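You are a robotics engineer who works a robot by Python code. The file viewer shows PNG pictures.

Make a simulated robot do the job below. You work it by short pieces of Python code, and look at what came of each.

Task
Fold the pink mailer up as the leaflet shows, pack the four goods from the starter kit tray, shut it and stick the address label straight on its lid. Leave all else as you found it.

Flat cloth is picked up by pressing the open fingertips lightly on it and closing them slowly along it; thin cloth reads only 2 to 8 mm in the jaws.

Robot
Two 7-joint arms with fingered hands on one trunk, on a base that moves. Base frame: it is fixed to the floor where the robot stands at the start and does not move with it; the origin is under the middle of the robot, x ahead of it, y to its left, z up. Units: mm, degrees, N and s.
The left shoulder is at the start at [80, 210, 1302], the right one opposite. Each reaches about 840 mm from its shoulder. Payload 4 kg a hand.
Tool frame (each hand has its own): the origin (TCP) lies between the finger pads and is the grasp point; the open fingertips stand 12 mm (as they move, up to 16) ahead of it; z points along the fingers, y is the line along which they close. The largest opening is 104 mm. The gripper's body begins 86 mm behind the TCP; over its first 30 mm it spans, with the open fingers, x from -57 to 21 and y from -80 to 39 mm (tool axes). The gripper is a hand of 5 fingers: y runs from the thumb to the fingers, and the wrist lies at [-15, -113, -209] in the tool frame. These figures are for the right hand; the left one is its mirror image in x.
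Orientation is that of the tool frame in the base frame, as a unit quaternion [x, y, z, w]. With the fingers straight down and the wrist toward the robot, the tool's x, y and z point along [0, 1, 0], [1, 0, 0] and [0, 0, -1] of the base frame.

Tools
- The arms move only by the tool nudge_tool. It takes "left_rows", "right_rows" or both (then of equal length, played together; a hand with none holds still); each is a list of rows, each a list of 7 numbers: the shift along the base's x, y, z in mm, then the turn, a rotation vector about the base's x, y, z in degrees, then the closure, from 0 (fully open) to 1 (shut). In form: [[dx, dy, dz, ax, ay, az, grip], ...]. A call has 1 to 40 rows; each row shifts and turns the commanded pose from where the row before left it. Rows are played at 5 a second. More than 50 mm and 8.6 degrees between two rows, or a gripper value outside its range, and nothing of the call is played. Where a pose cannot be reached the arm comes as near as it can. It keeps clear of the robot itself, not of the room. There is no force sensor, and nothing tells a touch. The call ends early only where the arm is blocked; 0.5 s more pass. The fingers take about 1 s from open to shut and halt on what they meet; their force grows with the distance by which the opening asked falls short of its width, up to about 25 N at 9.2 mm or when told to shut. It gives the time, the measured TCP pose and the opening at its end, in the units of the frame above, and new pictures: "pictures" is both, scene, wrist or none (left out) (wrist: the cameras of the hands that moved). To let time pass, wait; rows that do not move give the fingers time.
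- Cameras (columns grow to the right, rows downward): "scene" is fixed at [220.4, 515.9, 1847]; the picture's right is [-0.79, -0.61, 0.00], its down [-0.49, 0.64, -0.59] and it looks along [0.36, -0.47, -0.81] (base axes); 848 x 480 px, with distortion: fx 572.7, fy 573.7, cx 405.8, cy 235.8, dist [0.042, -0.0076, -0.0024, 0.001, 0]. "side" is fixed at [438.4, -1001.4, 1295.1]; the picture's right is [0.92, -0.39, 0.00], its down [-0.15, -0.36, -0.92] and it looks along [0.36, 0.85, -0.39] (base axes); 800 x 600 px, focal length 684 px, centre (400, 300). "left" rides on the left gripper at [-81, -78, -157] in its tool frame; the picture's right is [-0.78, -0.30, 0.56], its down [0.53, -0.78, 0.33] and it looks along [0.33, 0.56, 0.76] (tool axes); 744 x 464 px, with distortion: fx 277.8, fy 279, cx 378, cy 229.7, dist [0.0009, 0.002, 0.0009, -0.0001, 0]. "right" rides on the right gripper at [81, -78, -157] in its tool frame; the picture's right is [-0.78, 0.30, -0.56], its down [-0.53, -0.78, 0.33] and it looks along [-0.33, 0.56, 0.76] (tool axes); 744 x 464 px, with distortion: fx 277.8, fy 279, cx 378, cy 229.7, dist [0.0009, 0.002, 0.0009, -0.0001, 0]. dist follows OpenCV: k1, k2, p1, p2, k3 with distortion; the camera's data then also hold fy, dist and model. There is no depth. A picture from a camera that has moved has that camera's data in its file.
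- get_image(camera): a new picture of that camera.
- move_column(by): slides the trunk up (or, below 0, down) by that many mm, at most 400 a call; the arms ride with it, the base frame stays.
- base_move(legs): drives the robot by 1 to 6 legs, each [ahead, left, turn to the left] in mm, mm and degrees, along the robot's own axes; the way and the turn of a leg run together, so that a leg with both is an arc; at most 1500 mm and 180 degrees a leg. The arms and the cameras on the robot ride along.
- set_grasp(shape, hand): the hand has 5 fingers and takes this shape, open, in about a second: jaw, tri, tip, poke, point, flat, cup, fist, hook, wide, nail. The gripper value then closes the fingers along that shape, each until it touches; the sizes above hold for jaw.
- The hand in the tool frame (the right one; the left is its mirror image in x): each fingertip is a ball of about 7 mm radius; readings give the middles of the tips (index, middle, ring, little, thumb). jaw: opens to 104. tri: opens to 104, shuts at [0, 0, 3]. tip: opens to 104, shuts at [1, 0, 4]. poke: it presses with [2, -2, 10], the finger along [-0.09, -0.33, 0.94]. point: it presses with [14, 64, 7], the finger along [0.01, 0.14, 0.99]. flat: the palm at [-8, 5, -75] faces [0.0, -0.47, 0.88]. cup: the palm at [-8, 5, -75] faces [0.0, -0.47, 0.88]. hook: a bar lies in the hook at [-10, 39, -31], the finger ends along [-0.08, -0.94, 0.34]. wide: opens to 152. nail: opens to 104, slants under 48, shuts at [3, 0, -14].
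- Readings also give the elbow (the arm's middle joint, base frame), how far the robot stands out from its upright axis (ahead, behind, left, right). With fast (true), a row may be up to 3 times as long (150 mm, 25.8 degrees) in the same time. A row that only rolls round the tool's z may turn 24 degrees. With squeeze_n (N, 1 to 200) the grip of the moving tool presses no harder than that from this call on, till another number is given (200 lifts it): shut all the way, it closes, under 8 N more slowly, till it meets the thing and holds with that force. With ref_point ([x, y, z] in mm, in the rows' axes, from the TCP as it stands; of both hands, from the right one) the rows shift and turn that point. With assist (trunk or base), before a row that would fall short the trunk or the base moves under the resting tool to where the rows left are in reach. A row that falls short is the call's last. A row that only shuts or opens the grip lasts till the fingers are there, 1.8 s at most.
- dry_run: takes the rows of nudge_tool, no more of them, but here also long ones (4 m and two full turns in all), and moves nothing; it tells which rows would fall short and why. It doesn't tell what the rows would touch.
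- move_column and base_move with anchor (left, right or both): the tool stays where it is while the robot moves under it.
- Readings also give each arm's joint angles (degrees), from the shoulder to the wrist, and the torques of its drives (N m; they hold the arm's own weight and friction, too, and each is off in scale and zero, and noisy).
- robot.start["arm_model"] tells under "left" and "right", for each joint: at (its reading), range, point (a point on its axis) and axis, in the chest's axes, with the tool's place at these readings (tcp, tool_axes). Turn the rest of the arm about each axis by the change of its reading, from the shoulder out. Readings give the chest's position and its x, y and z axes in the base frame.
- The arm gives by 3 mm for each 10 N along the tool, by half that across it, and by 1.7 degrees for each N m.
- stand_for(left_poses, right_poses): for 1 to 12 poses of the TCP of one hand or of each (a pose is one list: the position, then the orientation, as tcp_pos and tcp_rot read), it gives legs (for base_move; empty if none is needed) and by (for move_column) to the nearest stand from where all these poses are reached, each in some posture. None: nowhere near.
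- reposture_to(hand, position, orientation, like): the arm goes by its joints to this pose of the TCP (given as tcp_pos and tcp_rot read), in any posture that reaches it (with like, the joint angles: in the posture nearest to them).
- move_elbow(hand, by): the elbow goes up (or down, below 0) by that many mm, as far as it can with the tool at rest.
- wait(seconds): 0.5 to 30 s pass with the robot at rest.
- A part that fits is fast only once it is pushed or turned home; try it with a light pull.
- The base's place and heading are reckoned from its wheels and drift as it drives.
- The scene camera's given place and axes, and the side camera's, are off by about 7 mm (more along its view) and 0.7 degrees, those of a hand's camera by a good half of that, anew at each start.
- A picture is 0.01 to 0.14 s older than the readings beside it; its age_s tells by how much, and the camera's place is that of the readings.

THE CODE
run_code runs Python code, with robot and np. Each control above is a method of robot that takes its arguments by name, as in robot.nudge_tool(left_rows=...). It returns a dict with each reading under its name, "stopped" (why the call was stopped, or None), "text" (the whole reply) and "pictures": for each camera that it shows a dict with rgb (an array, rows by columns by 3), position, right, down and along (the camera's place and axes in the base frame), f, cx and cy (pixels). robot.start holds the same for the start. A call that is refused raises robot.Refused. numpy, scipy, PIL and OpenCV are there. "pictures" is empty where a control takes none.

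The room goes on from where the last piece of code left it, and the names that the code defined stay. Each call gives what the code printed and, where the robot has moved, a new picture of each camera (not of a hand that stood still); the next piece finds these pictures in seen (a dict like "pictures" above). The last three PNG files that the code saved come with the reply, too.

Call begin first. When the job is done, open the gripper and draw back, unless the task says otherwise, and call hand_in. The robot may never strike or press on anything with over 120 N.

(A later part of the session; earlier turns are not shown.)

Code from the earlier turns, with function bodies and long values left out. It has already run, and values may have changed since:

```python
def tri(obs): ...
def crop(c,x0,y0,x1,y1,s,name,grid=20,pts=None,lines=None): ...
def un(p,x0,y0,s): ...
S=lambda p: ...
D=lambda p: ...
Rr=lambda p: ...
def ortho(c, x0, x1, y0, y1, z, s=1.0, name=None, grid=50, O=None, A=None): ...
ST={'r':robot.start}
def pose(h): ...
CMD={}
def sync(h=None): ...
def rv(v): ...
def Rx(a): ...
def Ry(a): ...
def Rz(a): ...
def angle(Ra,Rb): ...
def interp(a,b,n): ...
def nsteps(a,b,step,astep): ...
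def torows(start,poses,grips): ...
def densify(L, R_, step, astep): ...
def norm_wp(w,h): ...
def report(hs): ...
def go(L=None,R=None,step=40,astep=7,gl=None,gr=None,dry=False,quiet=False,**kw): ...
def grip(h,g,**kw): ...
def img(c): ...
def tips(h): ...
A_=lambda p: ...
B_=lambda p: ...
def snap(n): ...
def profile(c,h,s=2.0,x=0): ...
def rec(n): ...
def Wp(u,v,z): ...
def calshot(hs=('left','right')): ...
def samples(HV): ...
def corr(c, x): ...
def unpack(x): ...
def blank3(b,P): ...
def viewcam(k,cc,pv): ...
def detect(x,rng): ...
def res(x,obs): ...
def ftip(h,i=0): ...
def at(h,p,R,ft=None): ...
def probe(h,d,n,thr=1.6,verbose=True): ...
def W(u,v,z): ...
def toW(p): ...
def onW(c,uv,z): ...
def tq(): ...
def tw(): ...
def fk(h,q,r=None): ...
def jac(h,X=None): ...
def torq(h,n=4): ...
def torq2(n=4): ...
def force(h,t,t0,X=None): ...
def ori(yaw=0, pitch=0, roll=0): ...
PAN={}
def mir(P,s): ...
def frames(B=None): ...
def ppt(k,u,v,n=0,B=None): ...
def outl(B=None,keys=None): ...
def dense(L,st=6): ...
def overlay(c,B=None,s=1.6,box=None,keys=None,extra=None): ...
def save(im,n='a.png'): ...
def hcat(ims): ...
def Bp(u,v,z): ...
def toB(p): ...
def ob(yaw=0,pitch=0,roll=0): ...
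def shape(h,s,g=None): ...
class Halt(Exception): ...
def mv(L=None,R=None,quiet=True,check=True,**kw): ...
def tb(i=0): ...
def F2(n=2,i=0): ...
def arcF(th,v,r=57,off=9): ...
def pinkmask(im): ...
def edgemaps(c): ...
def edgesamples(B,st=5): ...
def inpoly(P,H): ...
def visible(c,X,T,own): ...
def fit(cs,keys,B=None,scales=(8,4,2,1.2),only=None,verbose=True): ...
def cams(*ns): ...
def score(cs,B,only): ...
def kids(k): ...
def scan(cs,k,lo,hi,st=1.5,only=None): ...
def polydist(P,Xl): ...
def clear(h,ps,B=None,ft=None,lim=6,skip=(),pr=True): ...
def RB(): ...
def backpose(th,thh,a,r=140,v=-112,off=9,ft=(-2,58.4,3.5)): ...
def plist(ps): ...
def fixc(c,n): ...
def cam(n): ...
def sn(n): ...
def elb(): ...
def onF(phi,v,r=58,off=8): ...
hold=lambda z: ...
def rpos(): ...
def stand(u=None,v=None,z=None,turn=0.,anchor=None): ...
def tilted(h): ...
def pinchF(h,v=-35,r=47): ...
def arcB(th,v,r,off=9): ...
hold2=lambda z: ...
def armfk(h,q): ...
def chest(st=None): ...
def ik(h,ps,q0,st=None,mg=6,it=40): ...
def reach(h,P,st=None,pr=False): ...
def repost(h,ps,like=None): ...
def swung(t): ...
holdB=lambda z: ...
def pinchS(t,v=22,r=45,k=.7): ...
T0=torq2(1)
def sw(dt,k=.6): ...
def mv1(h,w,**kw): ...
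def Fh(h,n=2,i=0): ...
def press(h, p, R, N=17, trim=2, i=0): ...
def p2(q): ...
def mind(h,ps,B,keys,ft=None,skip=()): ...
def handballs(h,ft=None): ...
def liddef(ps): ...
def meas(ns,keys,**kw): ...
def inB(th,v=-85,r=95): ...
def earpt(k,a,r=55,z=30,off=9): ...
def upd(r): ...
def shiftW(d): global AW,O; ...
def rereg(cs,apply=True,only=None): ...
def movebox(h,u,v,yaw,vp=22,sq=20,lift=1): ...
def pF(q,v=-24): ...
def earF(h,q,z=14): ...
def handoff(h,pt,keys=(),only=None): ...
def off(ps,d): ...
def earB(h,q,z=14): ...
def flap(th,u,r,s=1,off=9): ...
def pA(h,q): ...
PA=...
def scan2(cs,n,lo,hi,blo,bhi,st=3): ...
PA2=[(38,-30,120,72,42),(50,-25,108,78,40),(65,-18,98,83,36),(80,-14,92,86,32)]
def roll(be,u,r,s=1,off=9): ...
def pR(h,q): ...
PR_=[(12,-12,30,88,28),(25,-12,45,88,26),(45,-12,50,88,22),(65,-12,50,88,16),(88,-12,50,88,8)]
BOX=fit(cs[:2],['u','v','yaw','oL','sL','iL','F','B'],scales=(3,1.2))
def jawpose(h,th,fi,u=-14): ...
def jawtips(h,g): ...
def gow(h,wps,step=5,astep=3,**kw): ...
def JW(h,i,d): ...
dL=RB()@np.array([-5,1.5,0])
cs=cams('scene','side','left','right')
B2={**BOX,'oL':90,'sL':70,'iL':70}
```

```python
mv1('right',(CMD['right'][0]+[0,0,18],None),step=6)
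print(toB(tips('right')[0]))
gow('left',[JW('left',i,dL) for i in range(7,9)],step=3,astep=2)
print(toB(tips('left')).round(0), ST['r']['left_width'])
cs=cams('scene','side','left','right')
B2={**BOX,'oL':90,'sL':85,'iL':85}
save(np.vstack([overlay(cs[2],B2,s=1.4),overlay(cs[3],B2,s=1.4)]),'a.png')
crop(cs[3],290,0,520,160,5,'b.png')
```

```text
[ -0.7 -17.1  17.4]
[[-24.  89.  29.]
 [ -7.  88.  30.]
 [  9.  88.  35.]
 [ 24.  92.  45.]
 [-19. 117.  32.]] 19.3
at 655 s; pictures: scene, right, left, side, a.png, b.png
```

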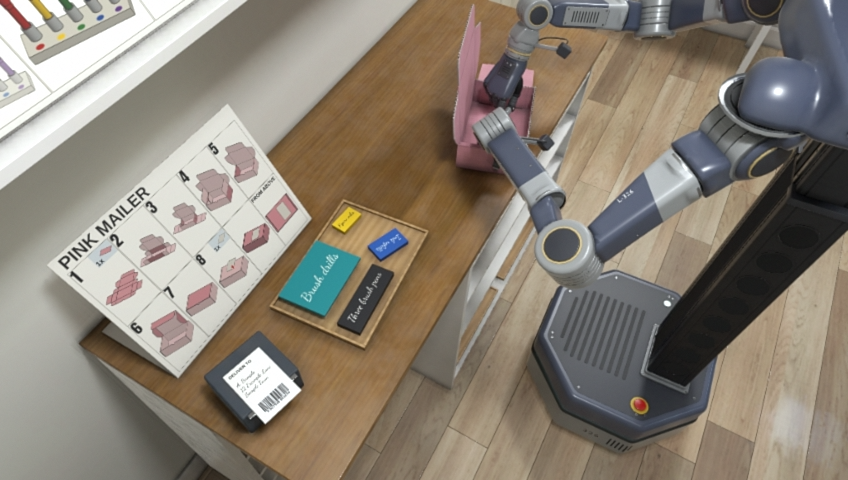

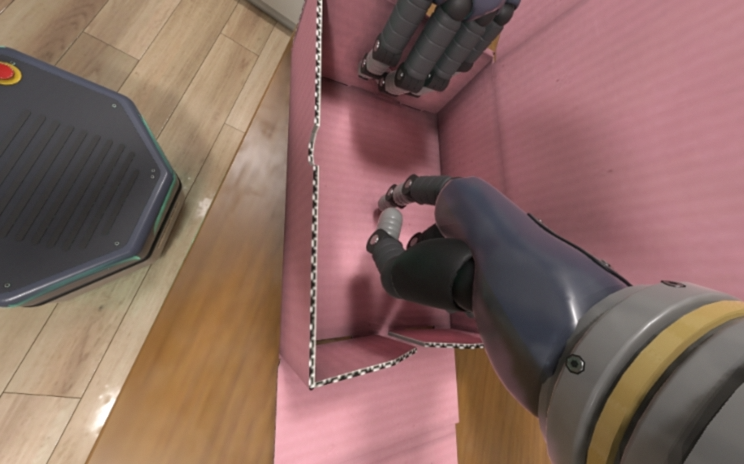

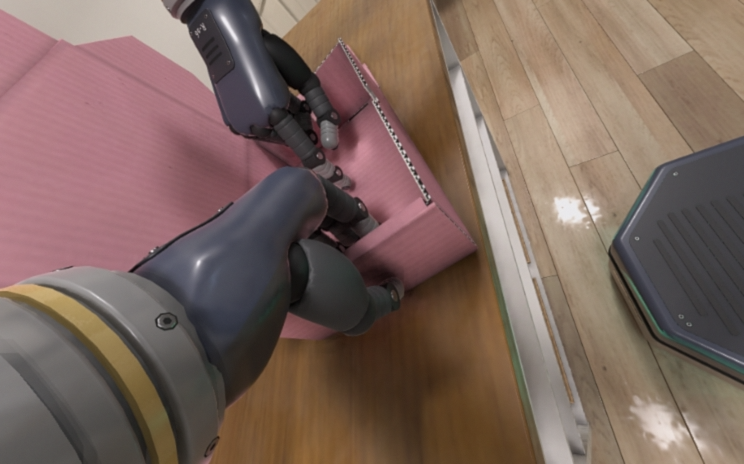

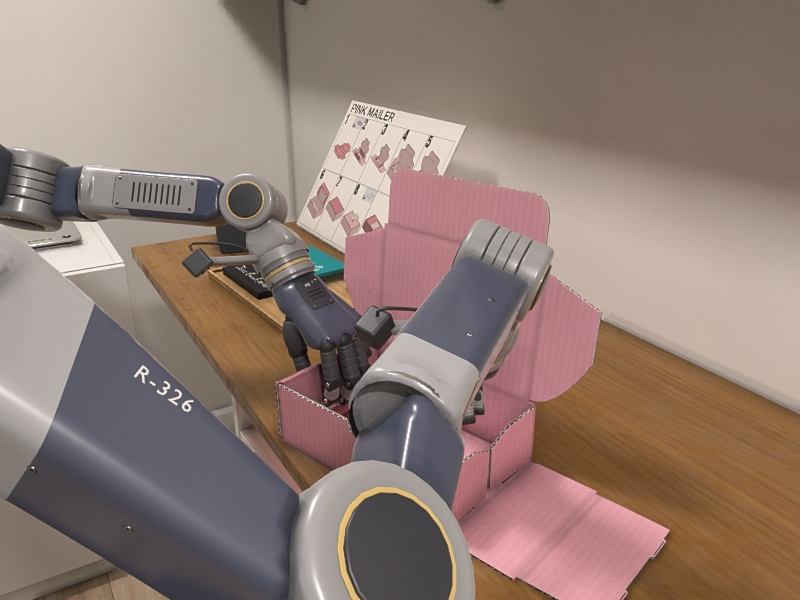

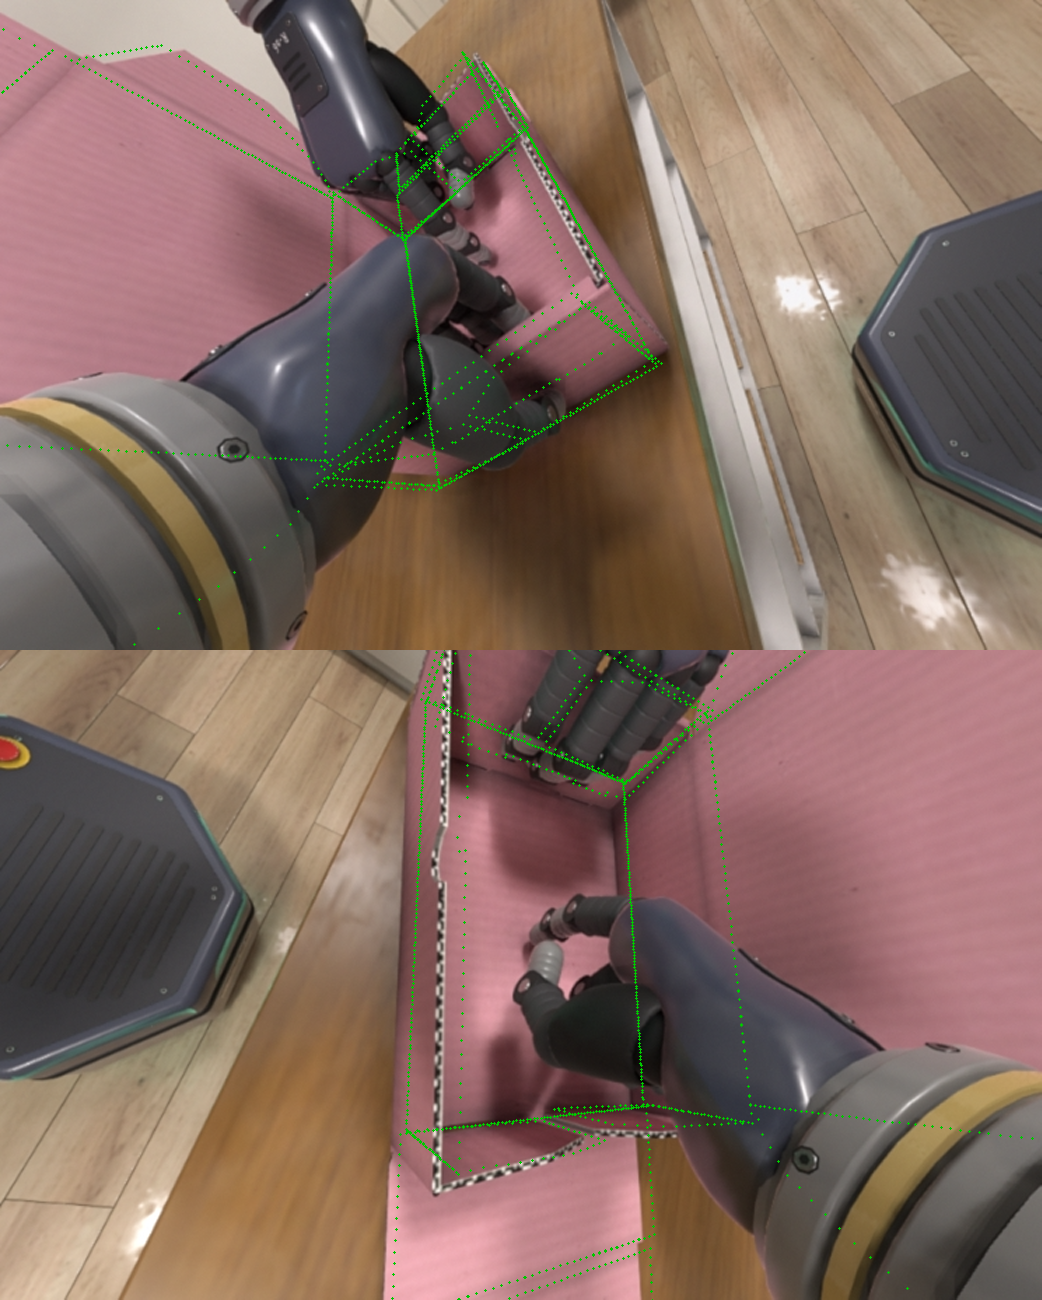

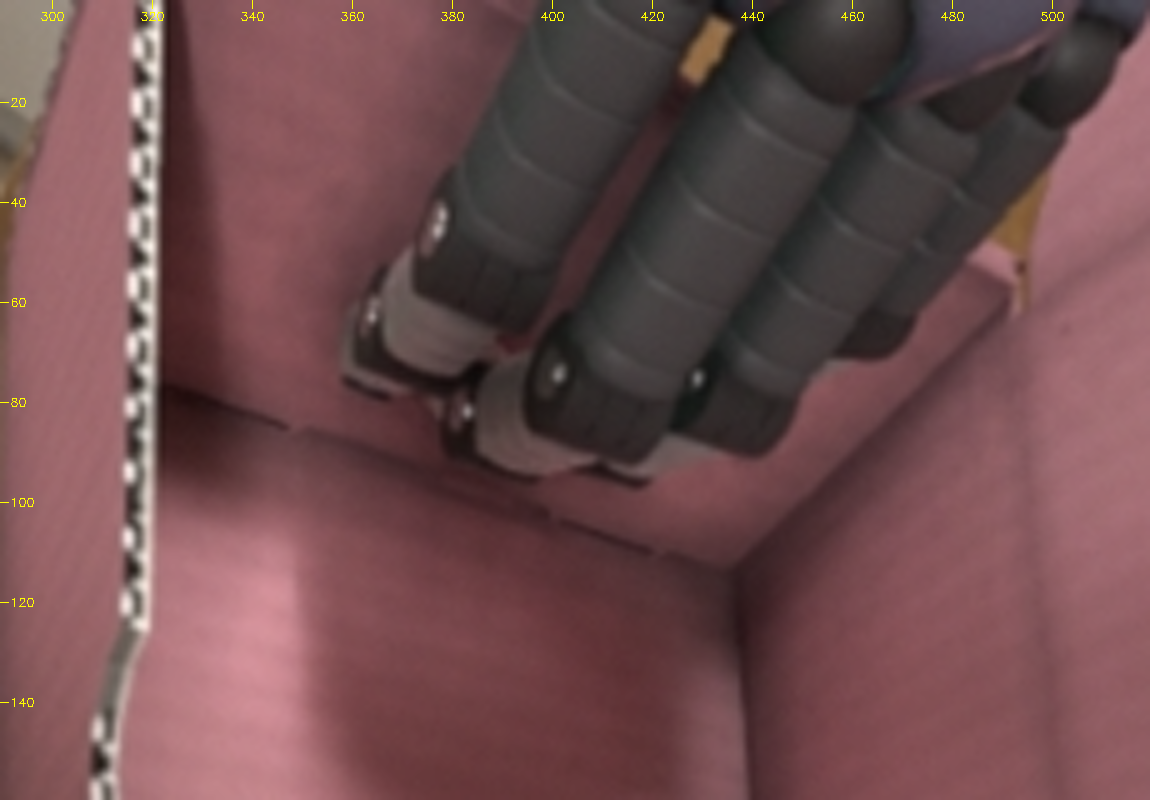

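```python
grip('left',0.9,squeeze_n=20)
print(toB(tips('left')).round(0), ST['r']['left_width'])
grip('left',1.0,squeeze_n=20)
print(toB(tips('left')).round(0), ST['r']['left_width'])
cs=cams('scene','side','left','right')
crop(cs[3],290,0,520,160,5,'b.png')
```

```text
left width 17.3 [[-6.1, 10.7, 3.2], [10.5, 12.9, 2.2], [26.6, 12.4, -1.3], [41.9, 12.7, -12.0], [-1.3, -9.6, 0.9]]
[[-24.  96.  26.]
 [ -7.  93.  27.]
 [  9.  94.  31.]
 [ 24.  94.  41.]
 [-19. 116.  28.]] 17.3
left width 11.1 [[-5.0, 10.1, 3.0], [11.1, 11.6, 2.2], [26.9, 11.5, -1.0], [42.8, 10.6, -11.8], [-0.2, -8.7, 0.9]]
[[-24.  96.  25.]
 [ -8.  94.  26.]
 [  8.  94.  29.]
 [ 23.  95.  40.]
 [-19. 115.  27.]] 11.1
at 656 s; pictures: scene, left, side, b.png
```

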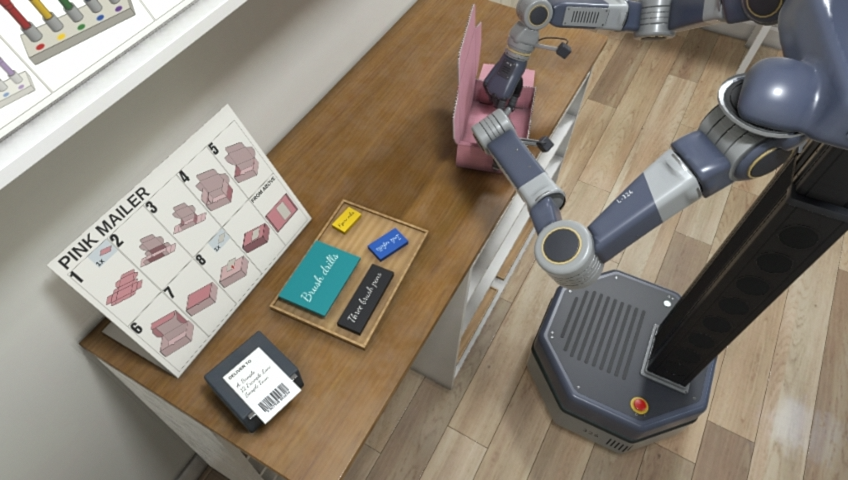

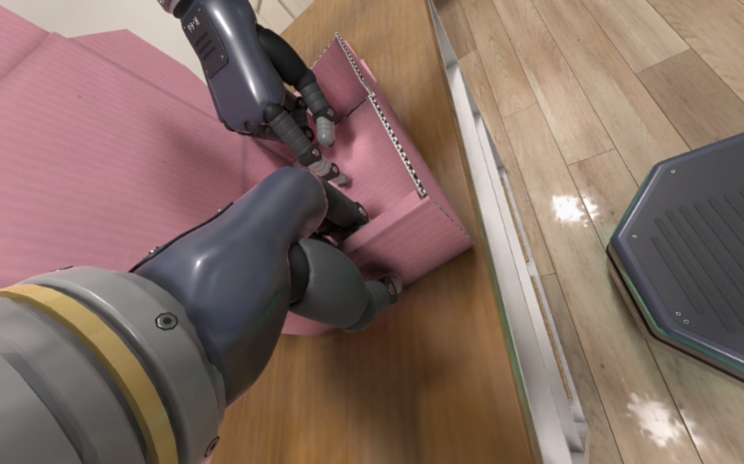

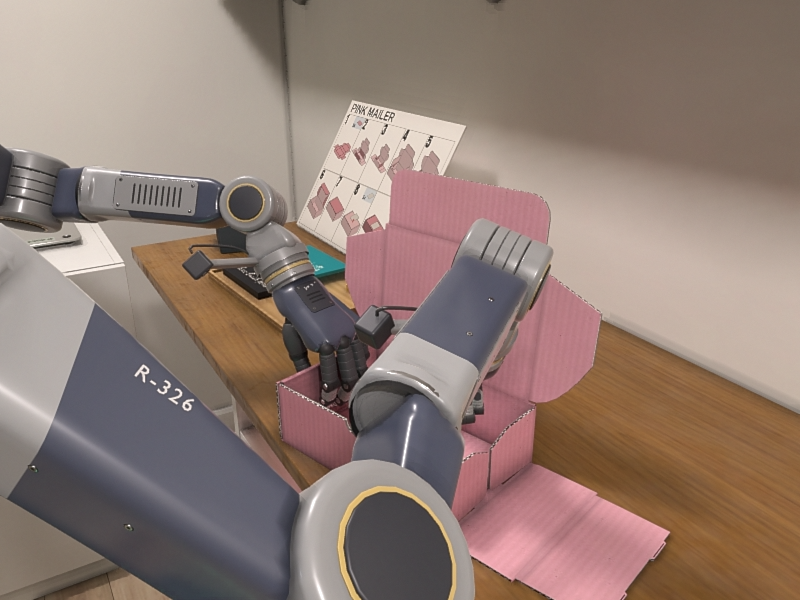

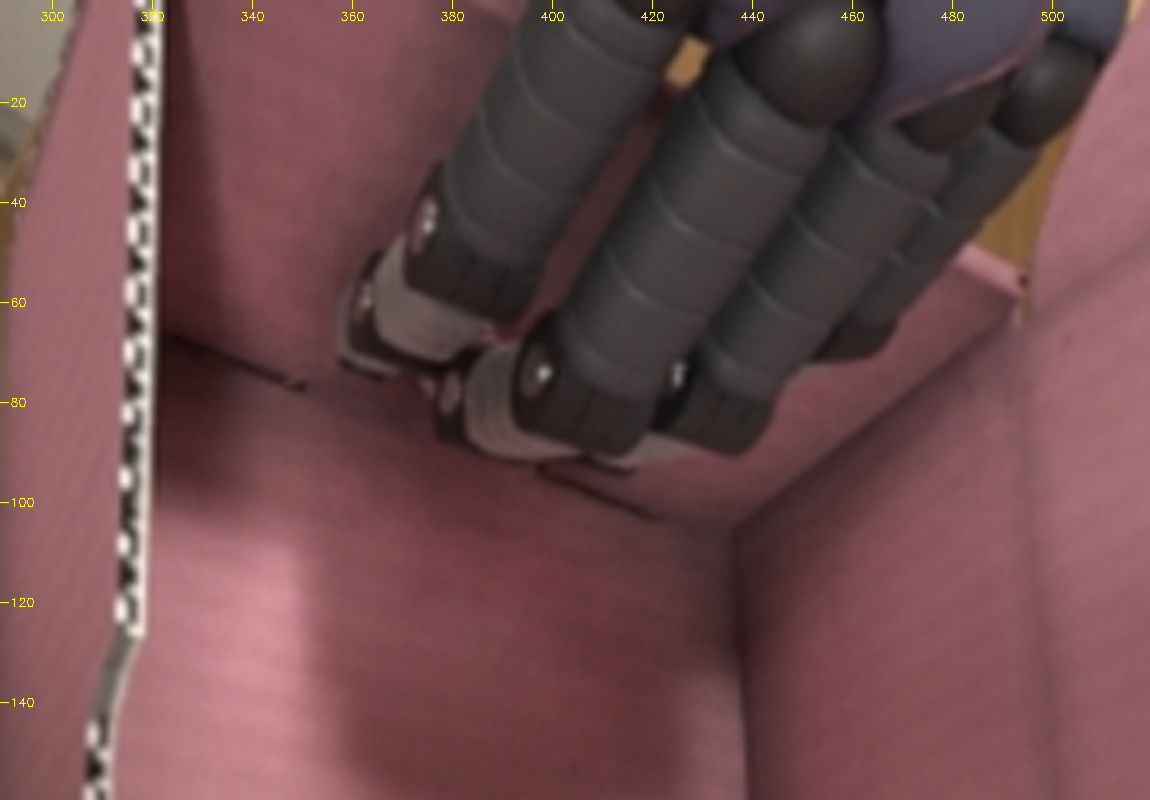

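```python
grip('left',0.7)
robot.wait(seconds=0.5)
cs=cams('scene','side','left','right')
crop(cs[3],290,0,520,160,5,'b.png')
```

```text
left width 31.9 [[-5.8, 22.0, 4.7], [11.1, 21.2, 4.9], [27.3, 23.1, 0.1], [43.3, 24.7, -11.8], [0.4, -23.2, 2.9]]
at 658 s; pictures: scene, left, side, b.png
```

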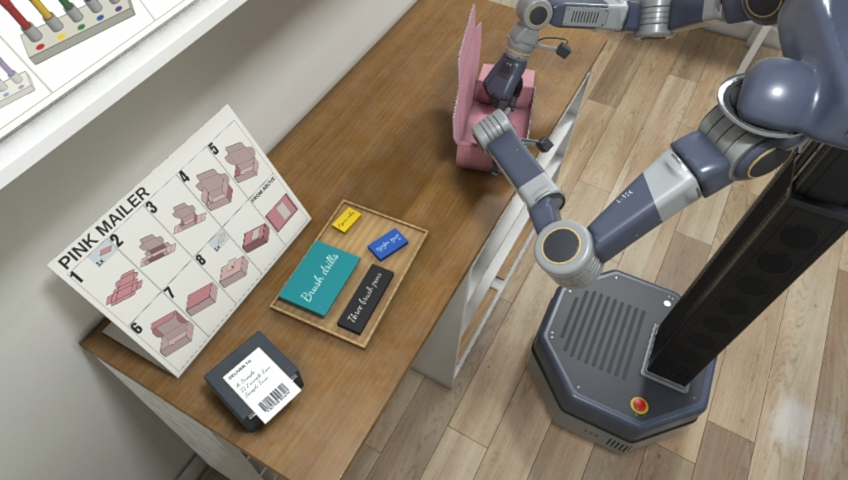

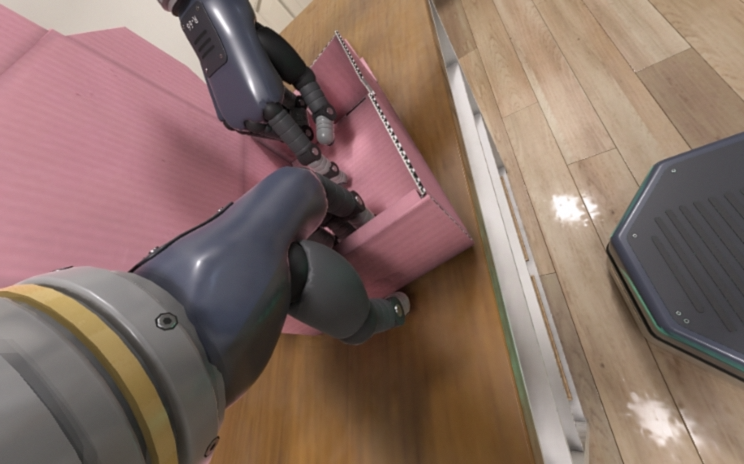

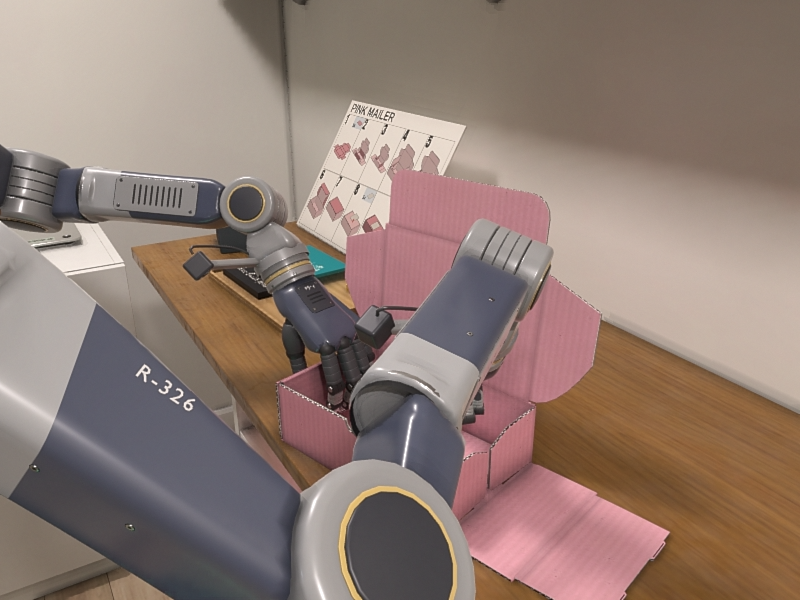

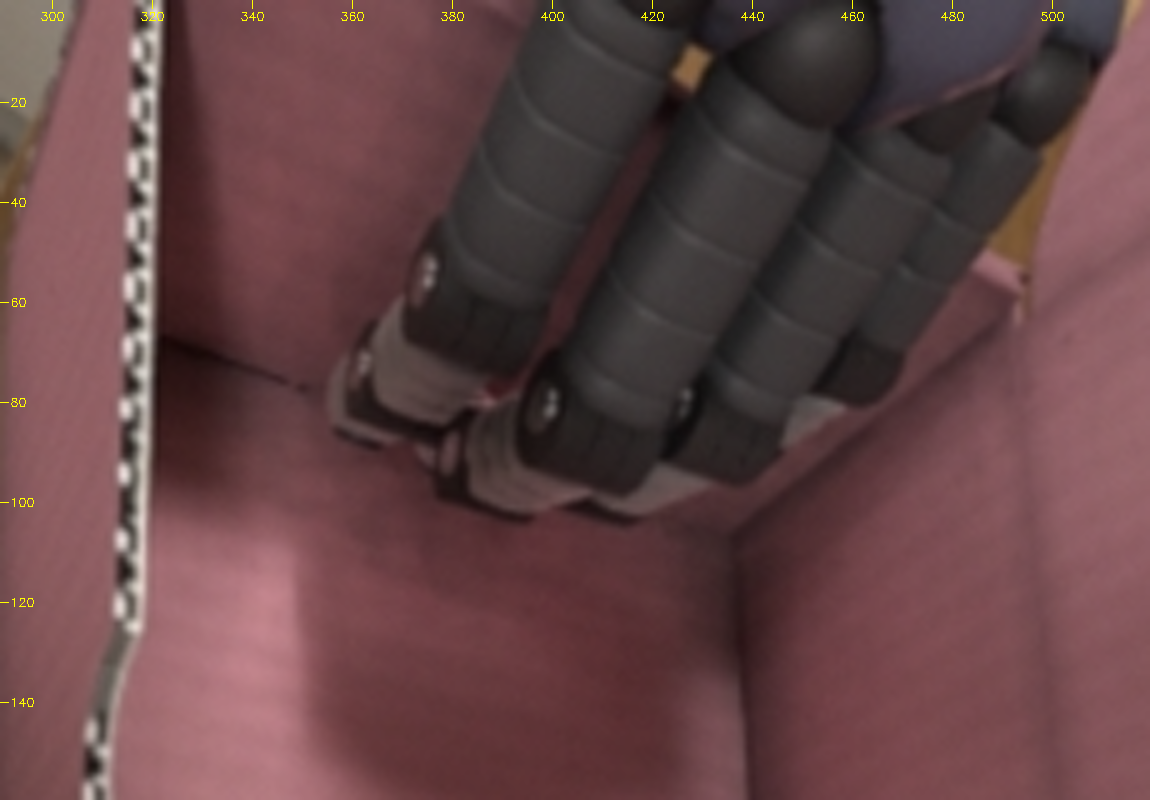

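```python
grip('left',0.55)
mv1('left',(CMD['left'][0]+[0,0,90],None),step=15)
BOX.update(oL=90,sL=90,iL=90)
cs=cams('scene','side','left','right')
B2=fit(cs,['u','v','yaw','F','B','lid'],scales=(6,3,1.5))
print(B2)
save(np.vstack([overlay(cs[2],B2,s=1.4),overlay(cs[3],B2,s=1.4)]),'a.png')
crop(cs[3],290,0,520,160,5,'b.png')
```

```text
left width 46.4 [[-5.5, 30.4, 3.5], [10.5, 30.8, 3.4], [26.2, 30.6, 0.0], [43.1, 32.8, -11.7], [0.0, -31.3, 2.7]]
{'u': -66.3, 'v': -14.5, 'yaw': 16.1, 'F': 91.4, 'B': 95.1, 'lid': -15.3} med 1.47 [404, 381, 442, 288]
{'F': 91.40734032315822, 'B': 95.06723488511874, 'lid': -15.304855834046464, 'tuck': 0.0, 'eFL': 88, 'eBL': 87, 'wL': 0.0, 'oL': 90, 'sL': 90, 'iL': 90, 'eFR': 88.05807592035495, 'eBR': 92.62286975152179, 'wR': 3.9323495279118825, 'oR': 0.0, 'sR': 0.0, 'iR': 0.0, 'u': -66.32120915550837, 'v': -14.48832912461306, 'yaw': 16.082921839352682, 'z': 1.0, 'pitch': 0.0, 'roll': 0.0}
at 661 s; pictures: scene, left, side, a.png, b.png
```

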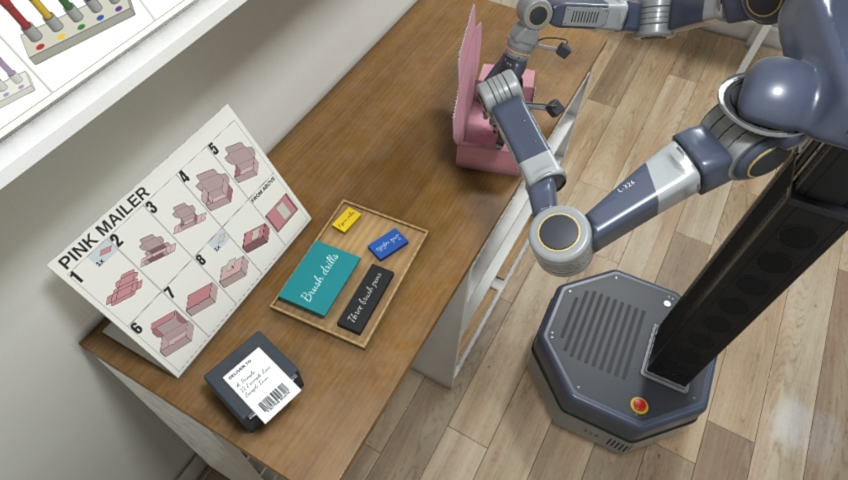

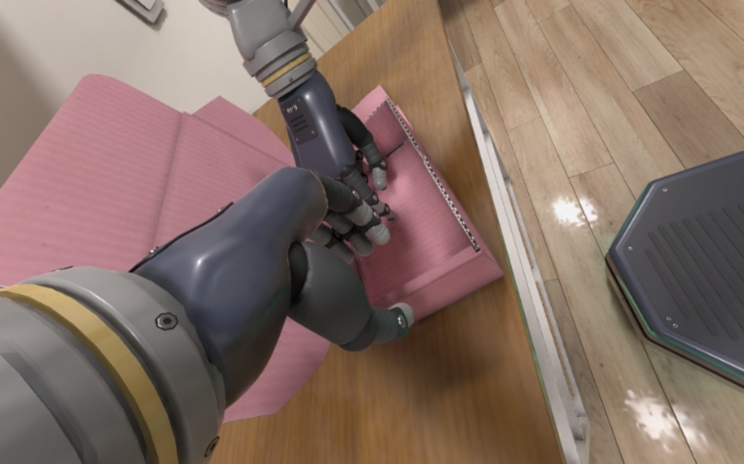

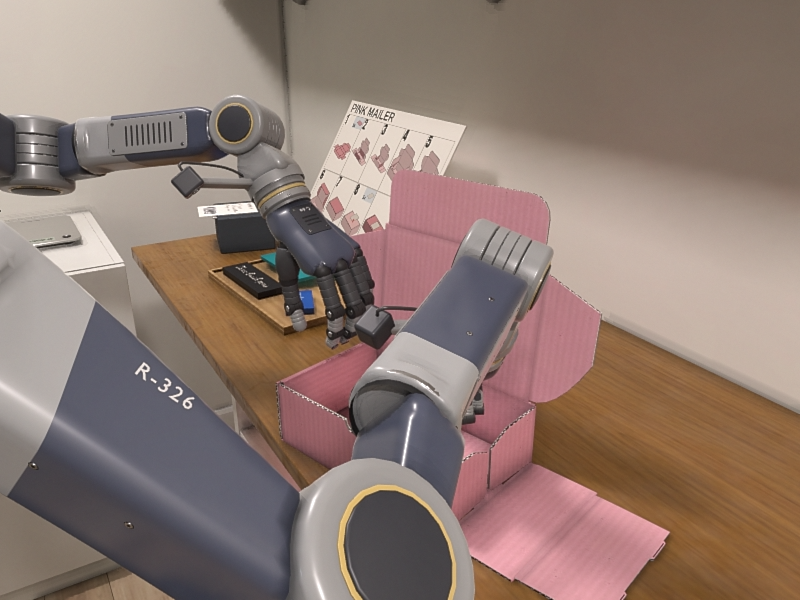

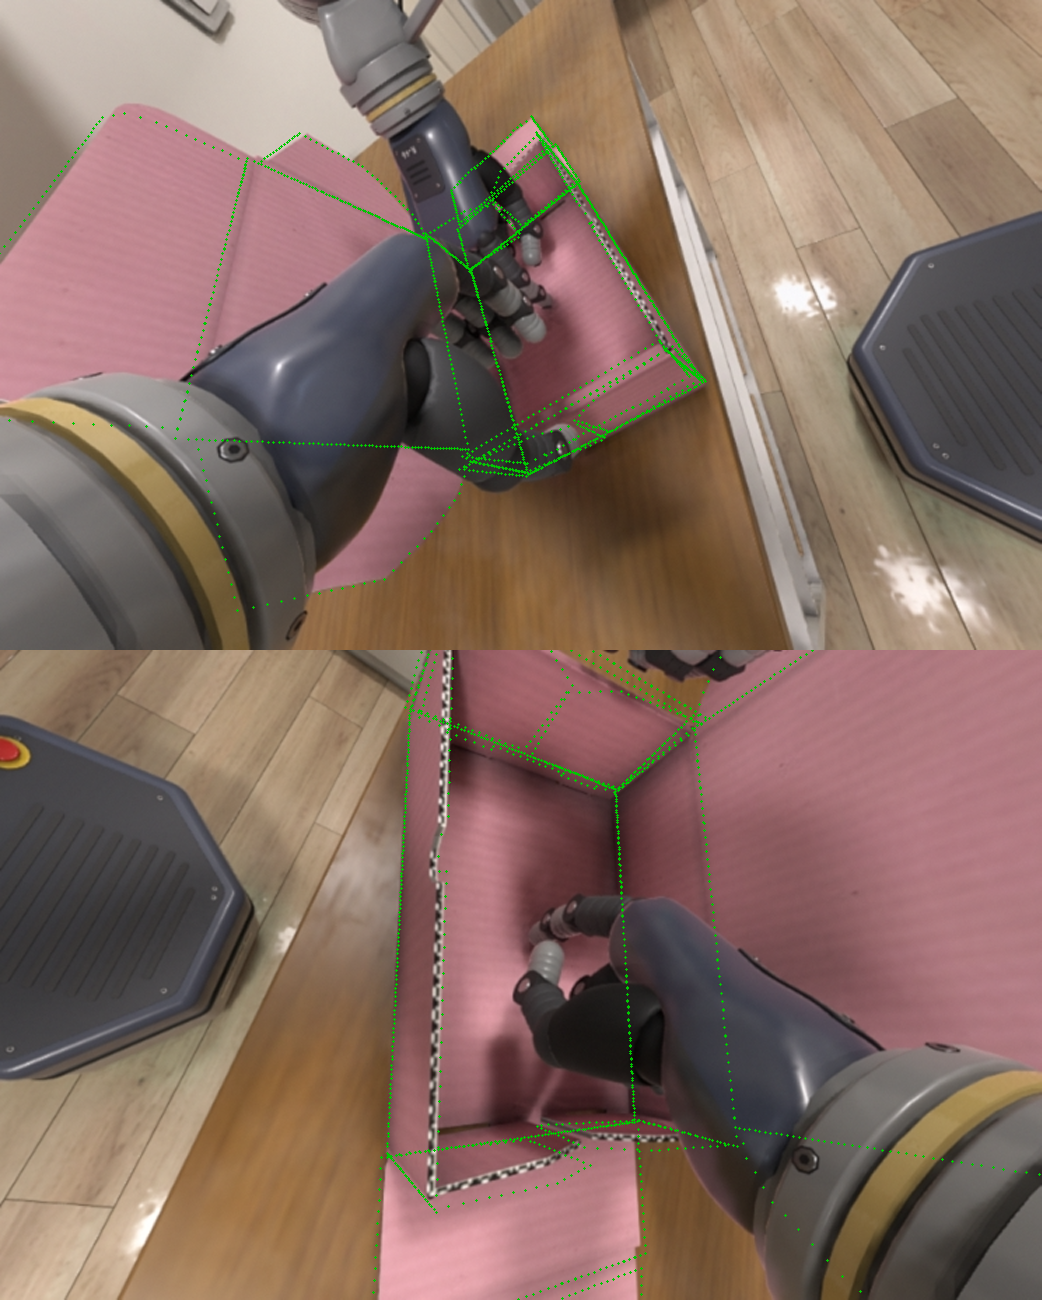

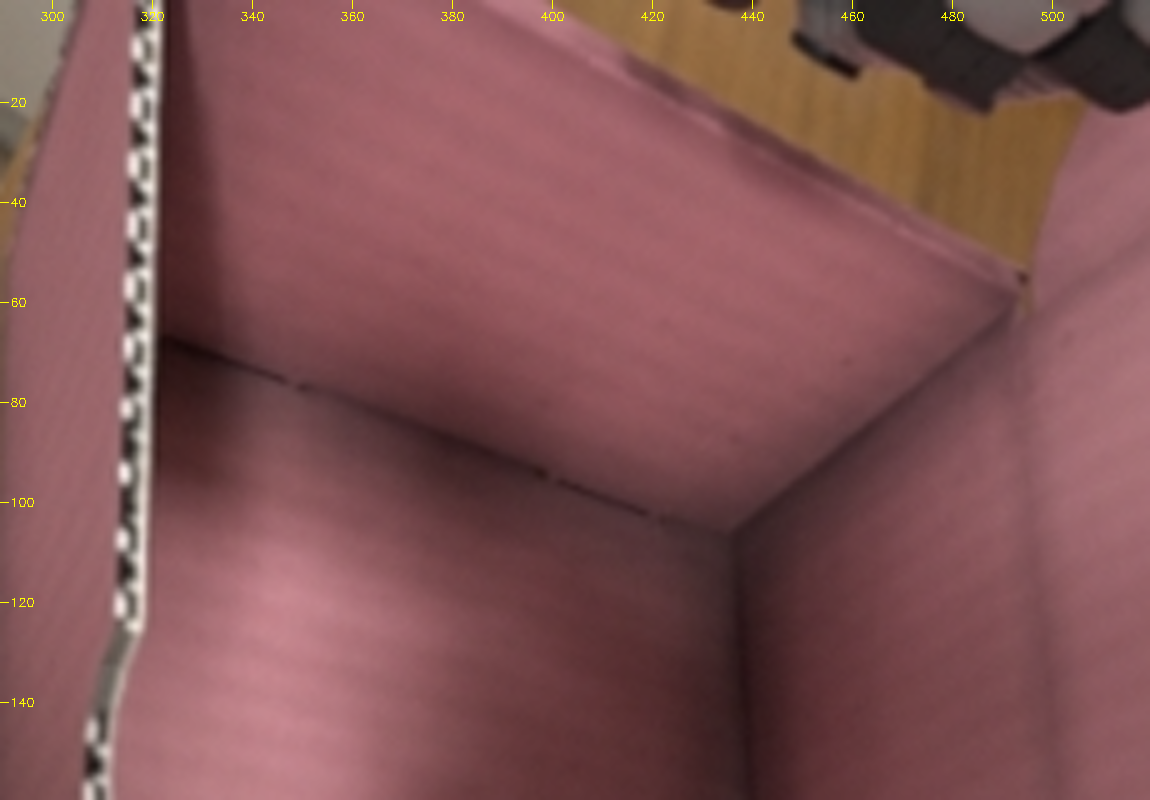

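```python
BOX.update(B2)
mv1('right',(CMD['right'][0]+[0,0,95],None),step=15)
cs=cams('scene','side','left','right')
B2=fit(cs,['u','v','yaw','F','B','lid','eFR','eBR','wR','wL','tuck'],scales=(6,3,1.5))
B3=fit(cs[3:],['u','v','yaw','z','F','B','eFR','eBR'],B=B2,scales=(6,3,1.5))
save(np.vstack([overlay(cs[3],B3,s=3,box=(230,100,560,400))]),'a.png')
save(hcat([overlay(cs[0],B2,s=3,box=(400,0,620,220)),overlay(cs[1],B2,s=2,box=(250,150,700,600))]),'b.png')
```

```text
{'u': -58.4, 'v': -11.7, 'yaw': 14.9, 'F': 85.4, 'B': 102.7, 'lid': -22.9, 'eFR': 100.5, 'eBR': 94.8, 'wR': -8.0, 'wL': -4.3, 'tuck': 0.7} med 1.16 [416, 277, 454, 416]
{'u': -59.1, 'v': -9.6, 'yaw': 14.9, 'z': -0.7, 'F': 85.7, 'B': 104.5, 'eFR': 94.9, 'eBR': 94.7} med 1.12 [419]
at 662 s; pictures: scene, right, side, a.png, b.png
```

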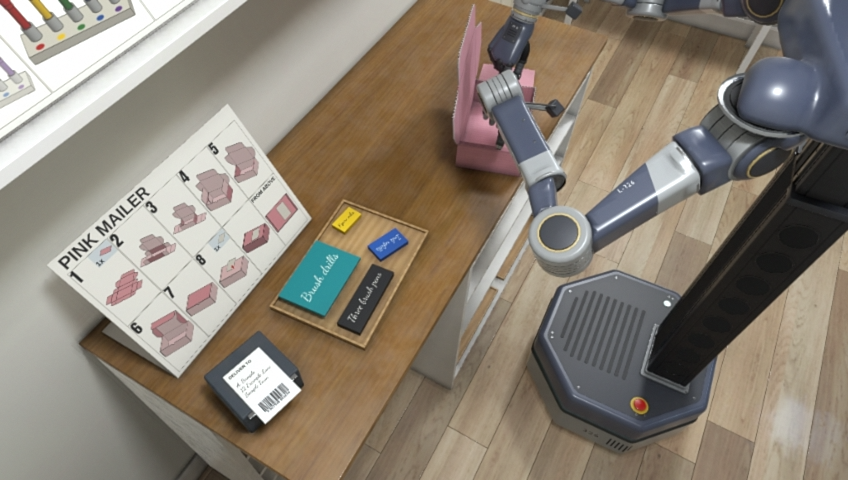

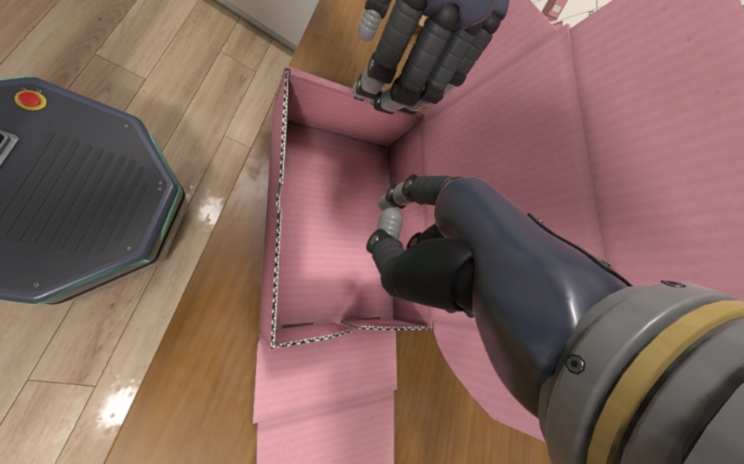

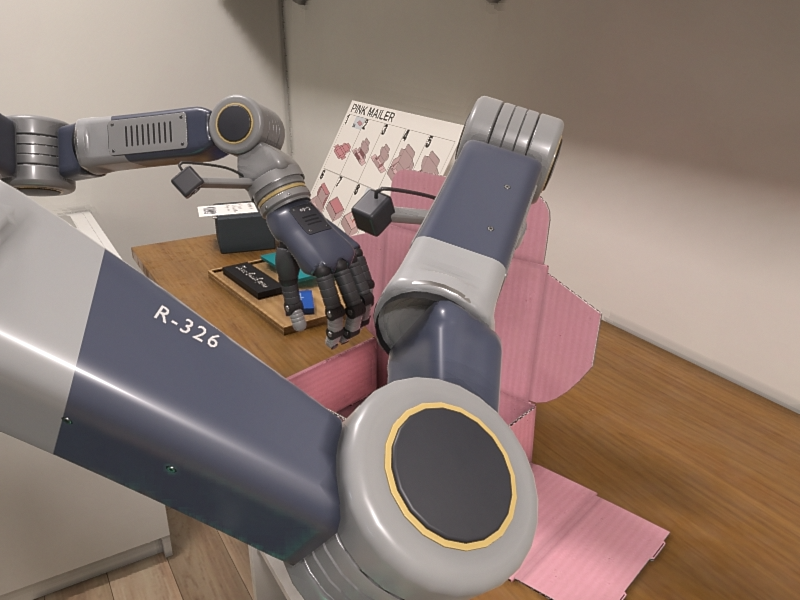

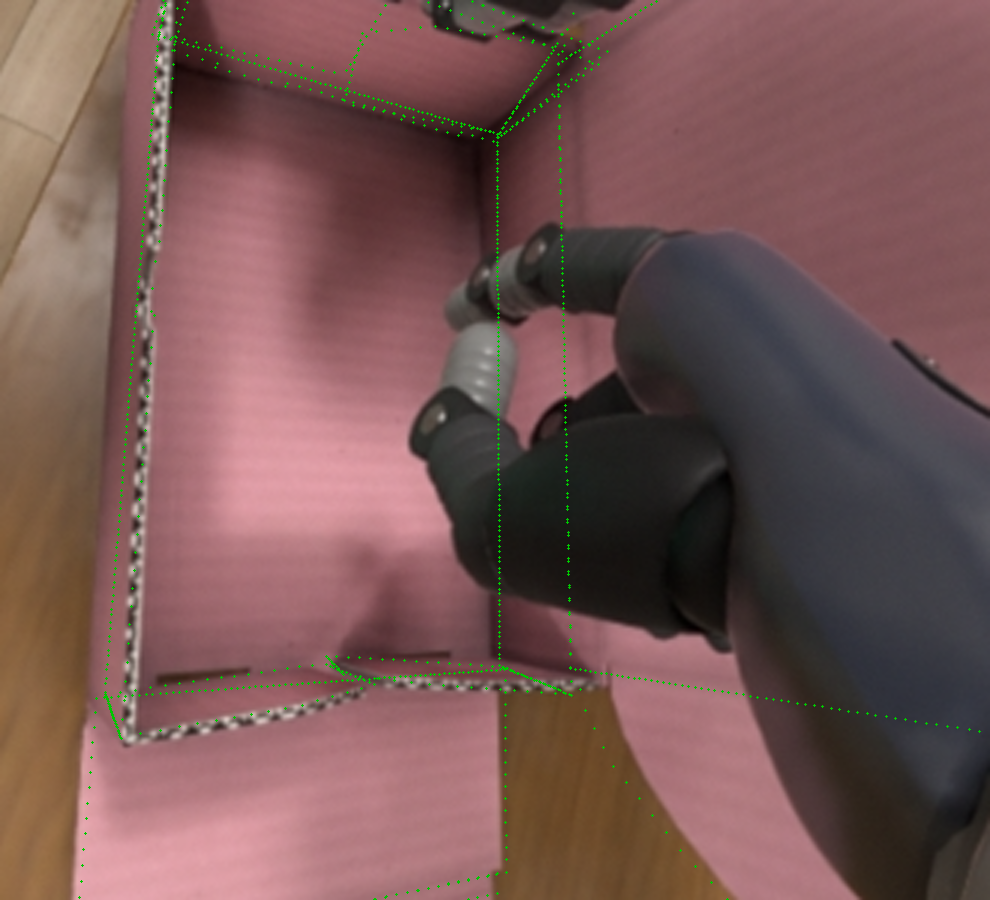

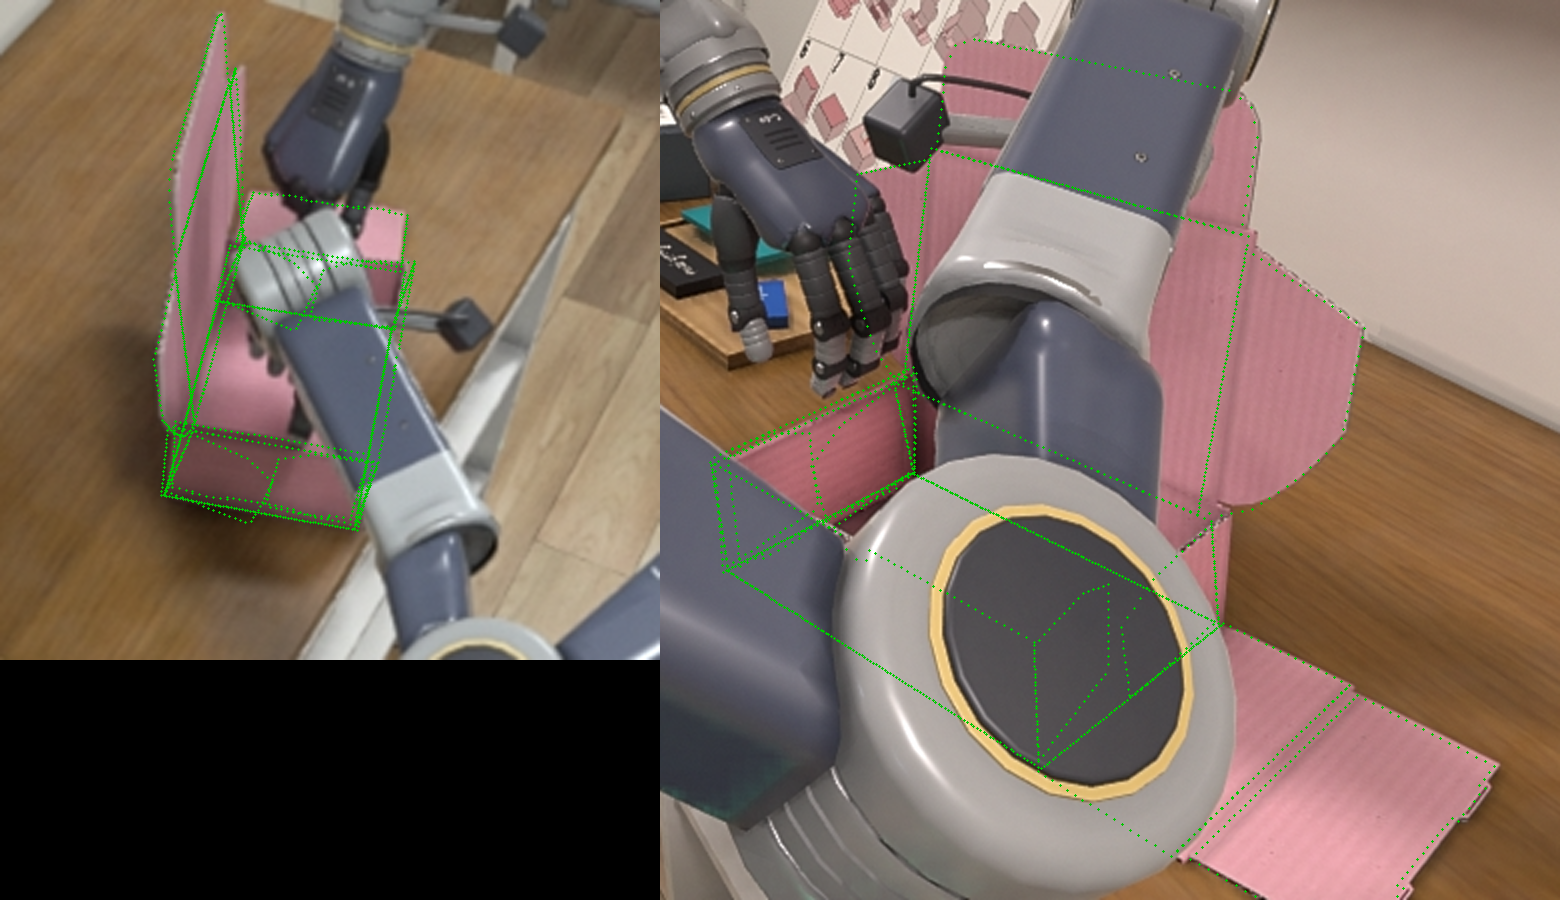

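```python
BOX.update(F=90,B=90,lid=-9,wR=0,wL=0,tuck=0)
B2=fit(cs,['u','v','yaw','lid','wR','wL','tuck'],scales=(6,3,1.5));BOX.update(B2)
B3=fit(cs[3:],['u','v','yaw','z','pitch','roll','eFR','eBR'],B=B2,scales=(6,3,1.5))
save(np.vstack([overlay(cs[3],B3,s=3,box=(230,40,560,400))]),'a.png')
print(PA,PA2,PR_)
print(rpos(), elb())
for k in ('eFR','eBR'): print(k, PAN[k])
```

```text
{'u': -63.3, 'v': -12.7, 'yaw': 15.6, 'lid': -2.9, 'wR': -1.4, 'wL': -7.1, 'tuck': -18.8} med 1.26 [447, 284, 450, 427]
{'u': -64.6, 'v': -10.5, 'yaw': 16.0, 'z': -2.4, 'pitch': -1.4, 'roll': 0.2, 'eFR': 93.5, 'eBR': 92.7} med 0.86 [428]
[(-6, -85, 158, 52, 42), (-6, -55, 135, 52, 42), (3, -54, 134, 54, 42), (12, -48, 132, 60, 42), (25, -38, 130, 68, 42), (45, -25, 128, 78, 40), (70, -15, 128, 85, 35), (90, -12, 128, 88, 28)] [(38, -30, 120, 72, 42), (50, -25, 108, 78, 40), (65, -18, 98, 83, 36), (80, -14, 92, 86, 32)] [(12, -12, 30, 88, 28), (25, -12, 45, 88, 26), (45, -12, 50, 88, 22), (65, -12, 50, 88, 16), (88, -12, 50, 88, 8)]
elbows W [-333.2  427.4  275.9] [-269.2 -338.5  248.8] q [ 45.  67. -83.  93.  88. -64. -35.] [ 29.  62. -61.  79.  70. -89. -37.]
(np.float64(-578.4178065928746), np.float64(-3.344432870601563), np.float64(398.9000000000001), np.float64(2.243730697222219)) None
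eFR ('F', (0, -112), (-1, 0), array([[ -76. , -112. ],
       [-142.5, -112. ],
       [-139.4, -156.5],
       [-127. , -181. ],
       [ -79. , -181. ],
       [ -76. , -177. ]]))
eBR ('B', (0, -112), (-1, 0), array([[  76. , -112. ],
       [ 142. , -112. ],
       [ 139. , -156.5],
       [ 126.5, -181. ],
       [  79. , -181. ],
       [  76. , -177. ]]))
at 662 s; pictures: a.png
```

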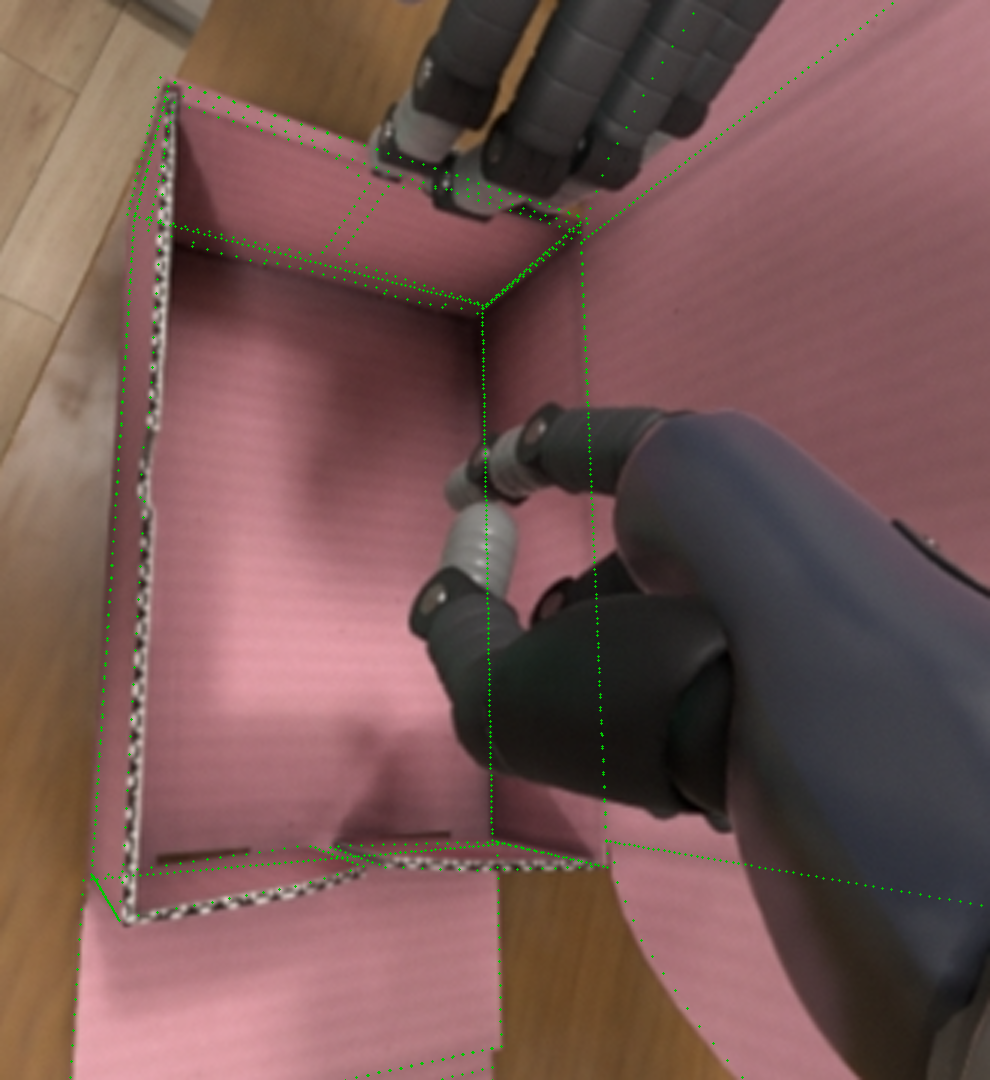

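```python
BOX.update(lid=-9,tuck=0,wL=0,wR=0,eFR=93,eBR=94)
p,R=CMD['right']
mv1('right',[(p+[0,0,40],R),at('right',W(-200,-330,170),ori(40,20))],step=30,astep=6)
elb()
pf=at('left',ppt('F',-72.5-45,22,-1),ob(-3,92-BOX['F']),(0,-4,0))
print(go(L=[(CMD['left'][0]+[0,0,30],CMD['left'][1]),(pf[0]+[0,0,110],pf[1]),pf],dry=True))
```

```text
elbows W [-334.5  426.6  278.7] [-523.  -324.3  124.2] q [ 45.  67. -83.  93.  88. -64. -35.] [ 100.   27.  -40.  105.   82. -107.  -60.]
every row is in reach
left fingertips at the last pose, as now bent (base frame): [[647.0, -435.0, 883.0], [640.0, -419.0, 883.0], [635.0, -404.0, 887.0], [631.0, -389.0, 899.0], [588.0, -452.0, 882.0]]
every row is in reach
left fingertips at the last pose, as now bent (base frame): [[647.0, -435.0, 883.0], [640.0, -419.0, 883.0], [635.0, -404.0, 887.0], [631.0, -389.0, 899.0], [588.0, -452.0, 882.0]]
at 666 s; pictures: scene, right, side
```

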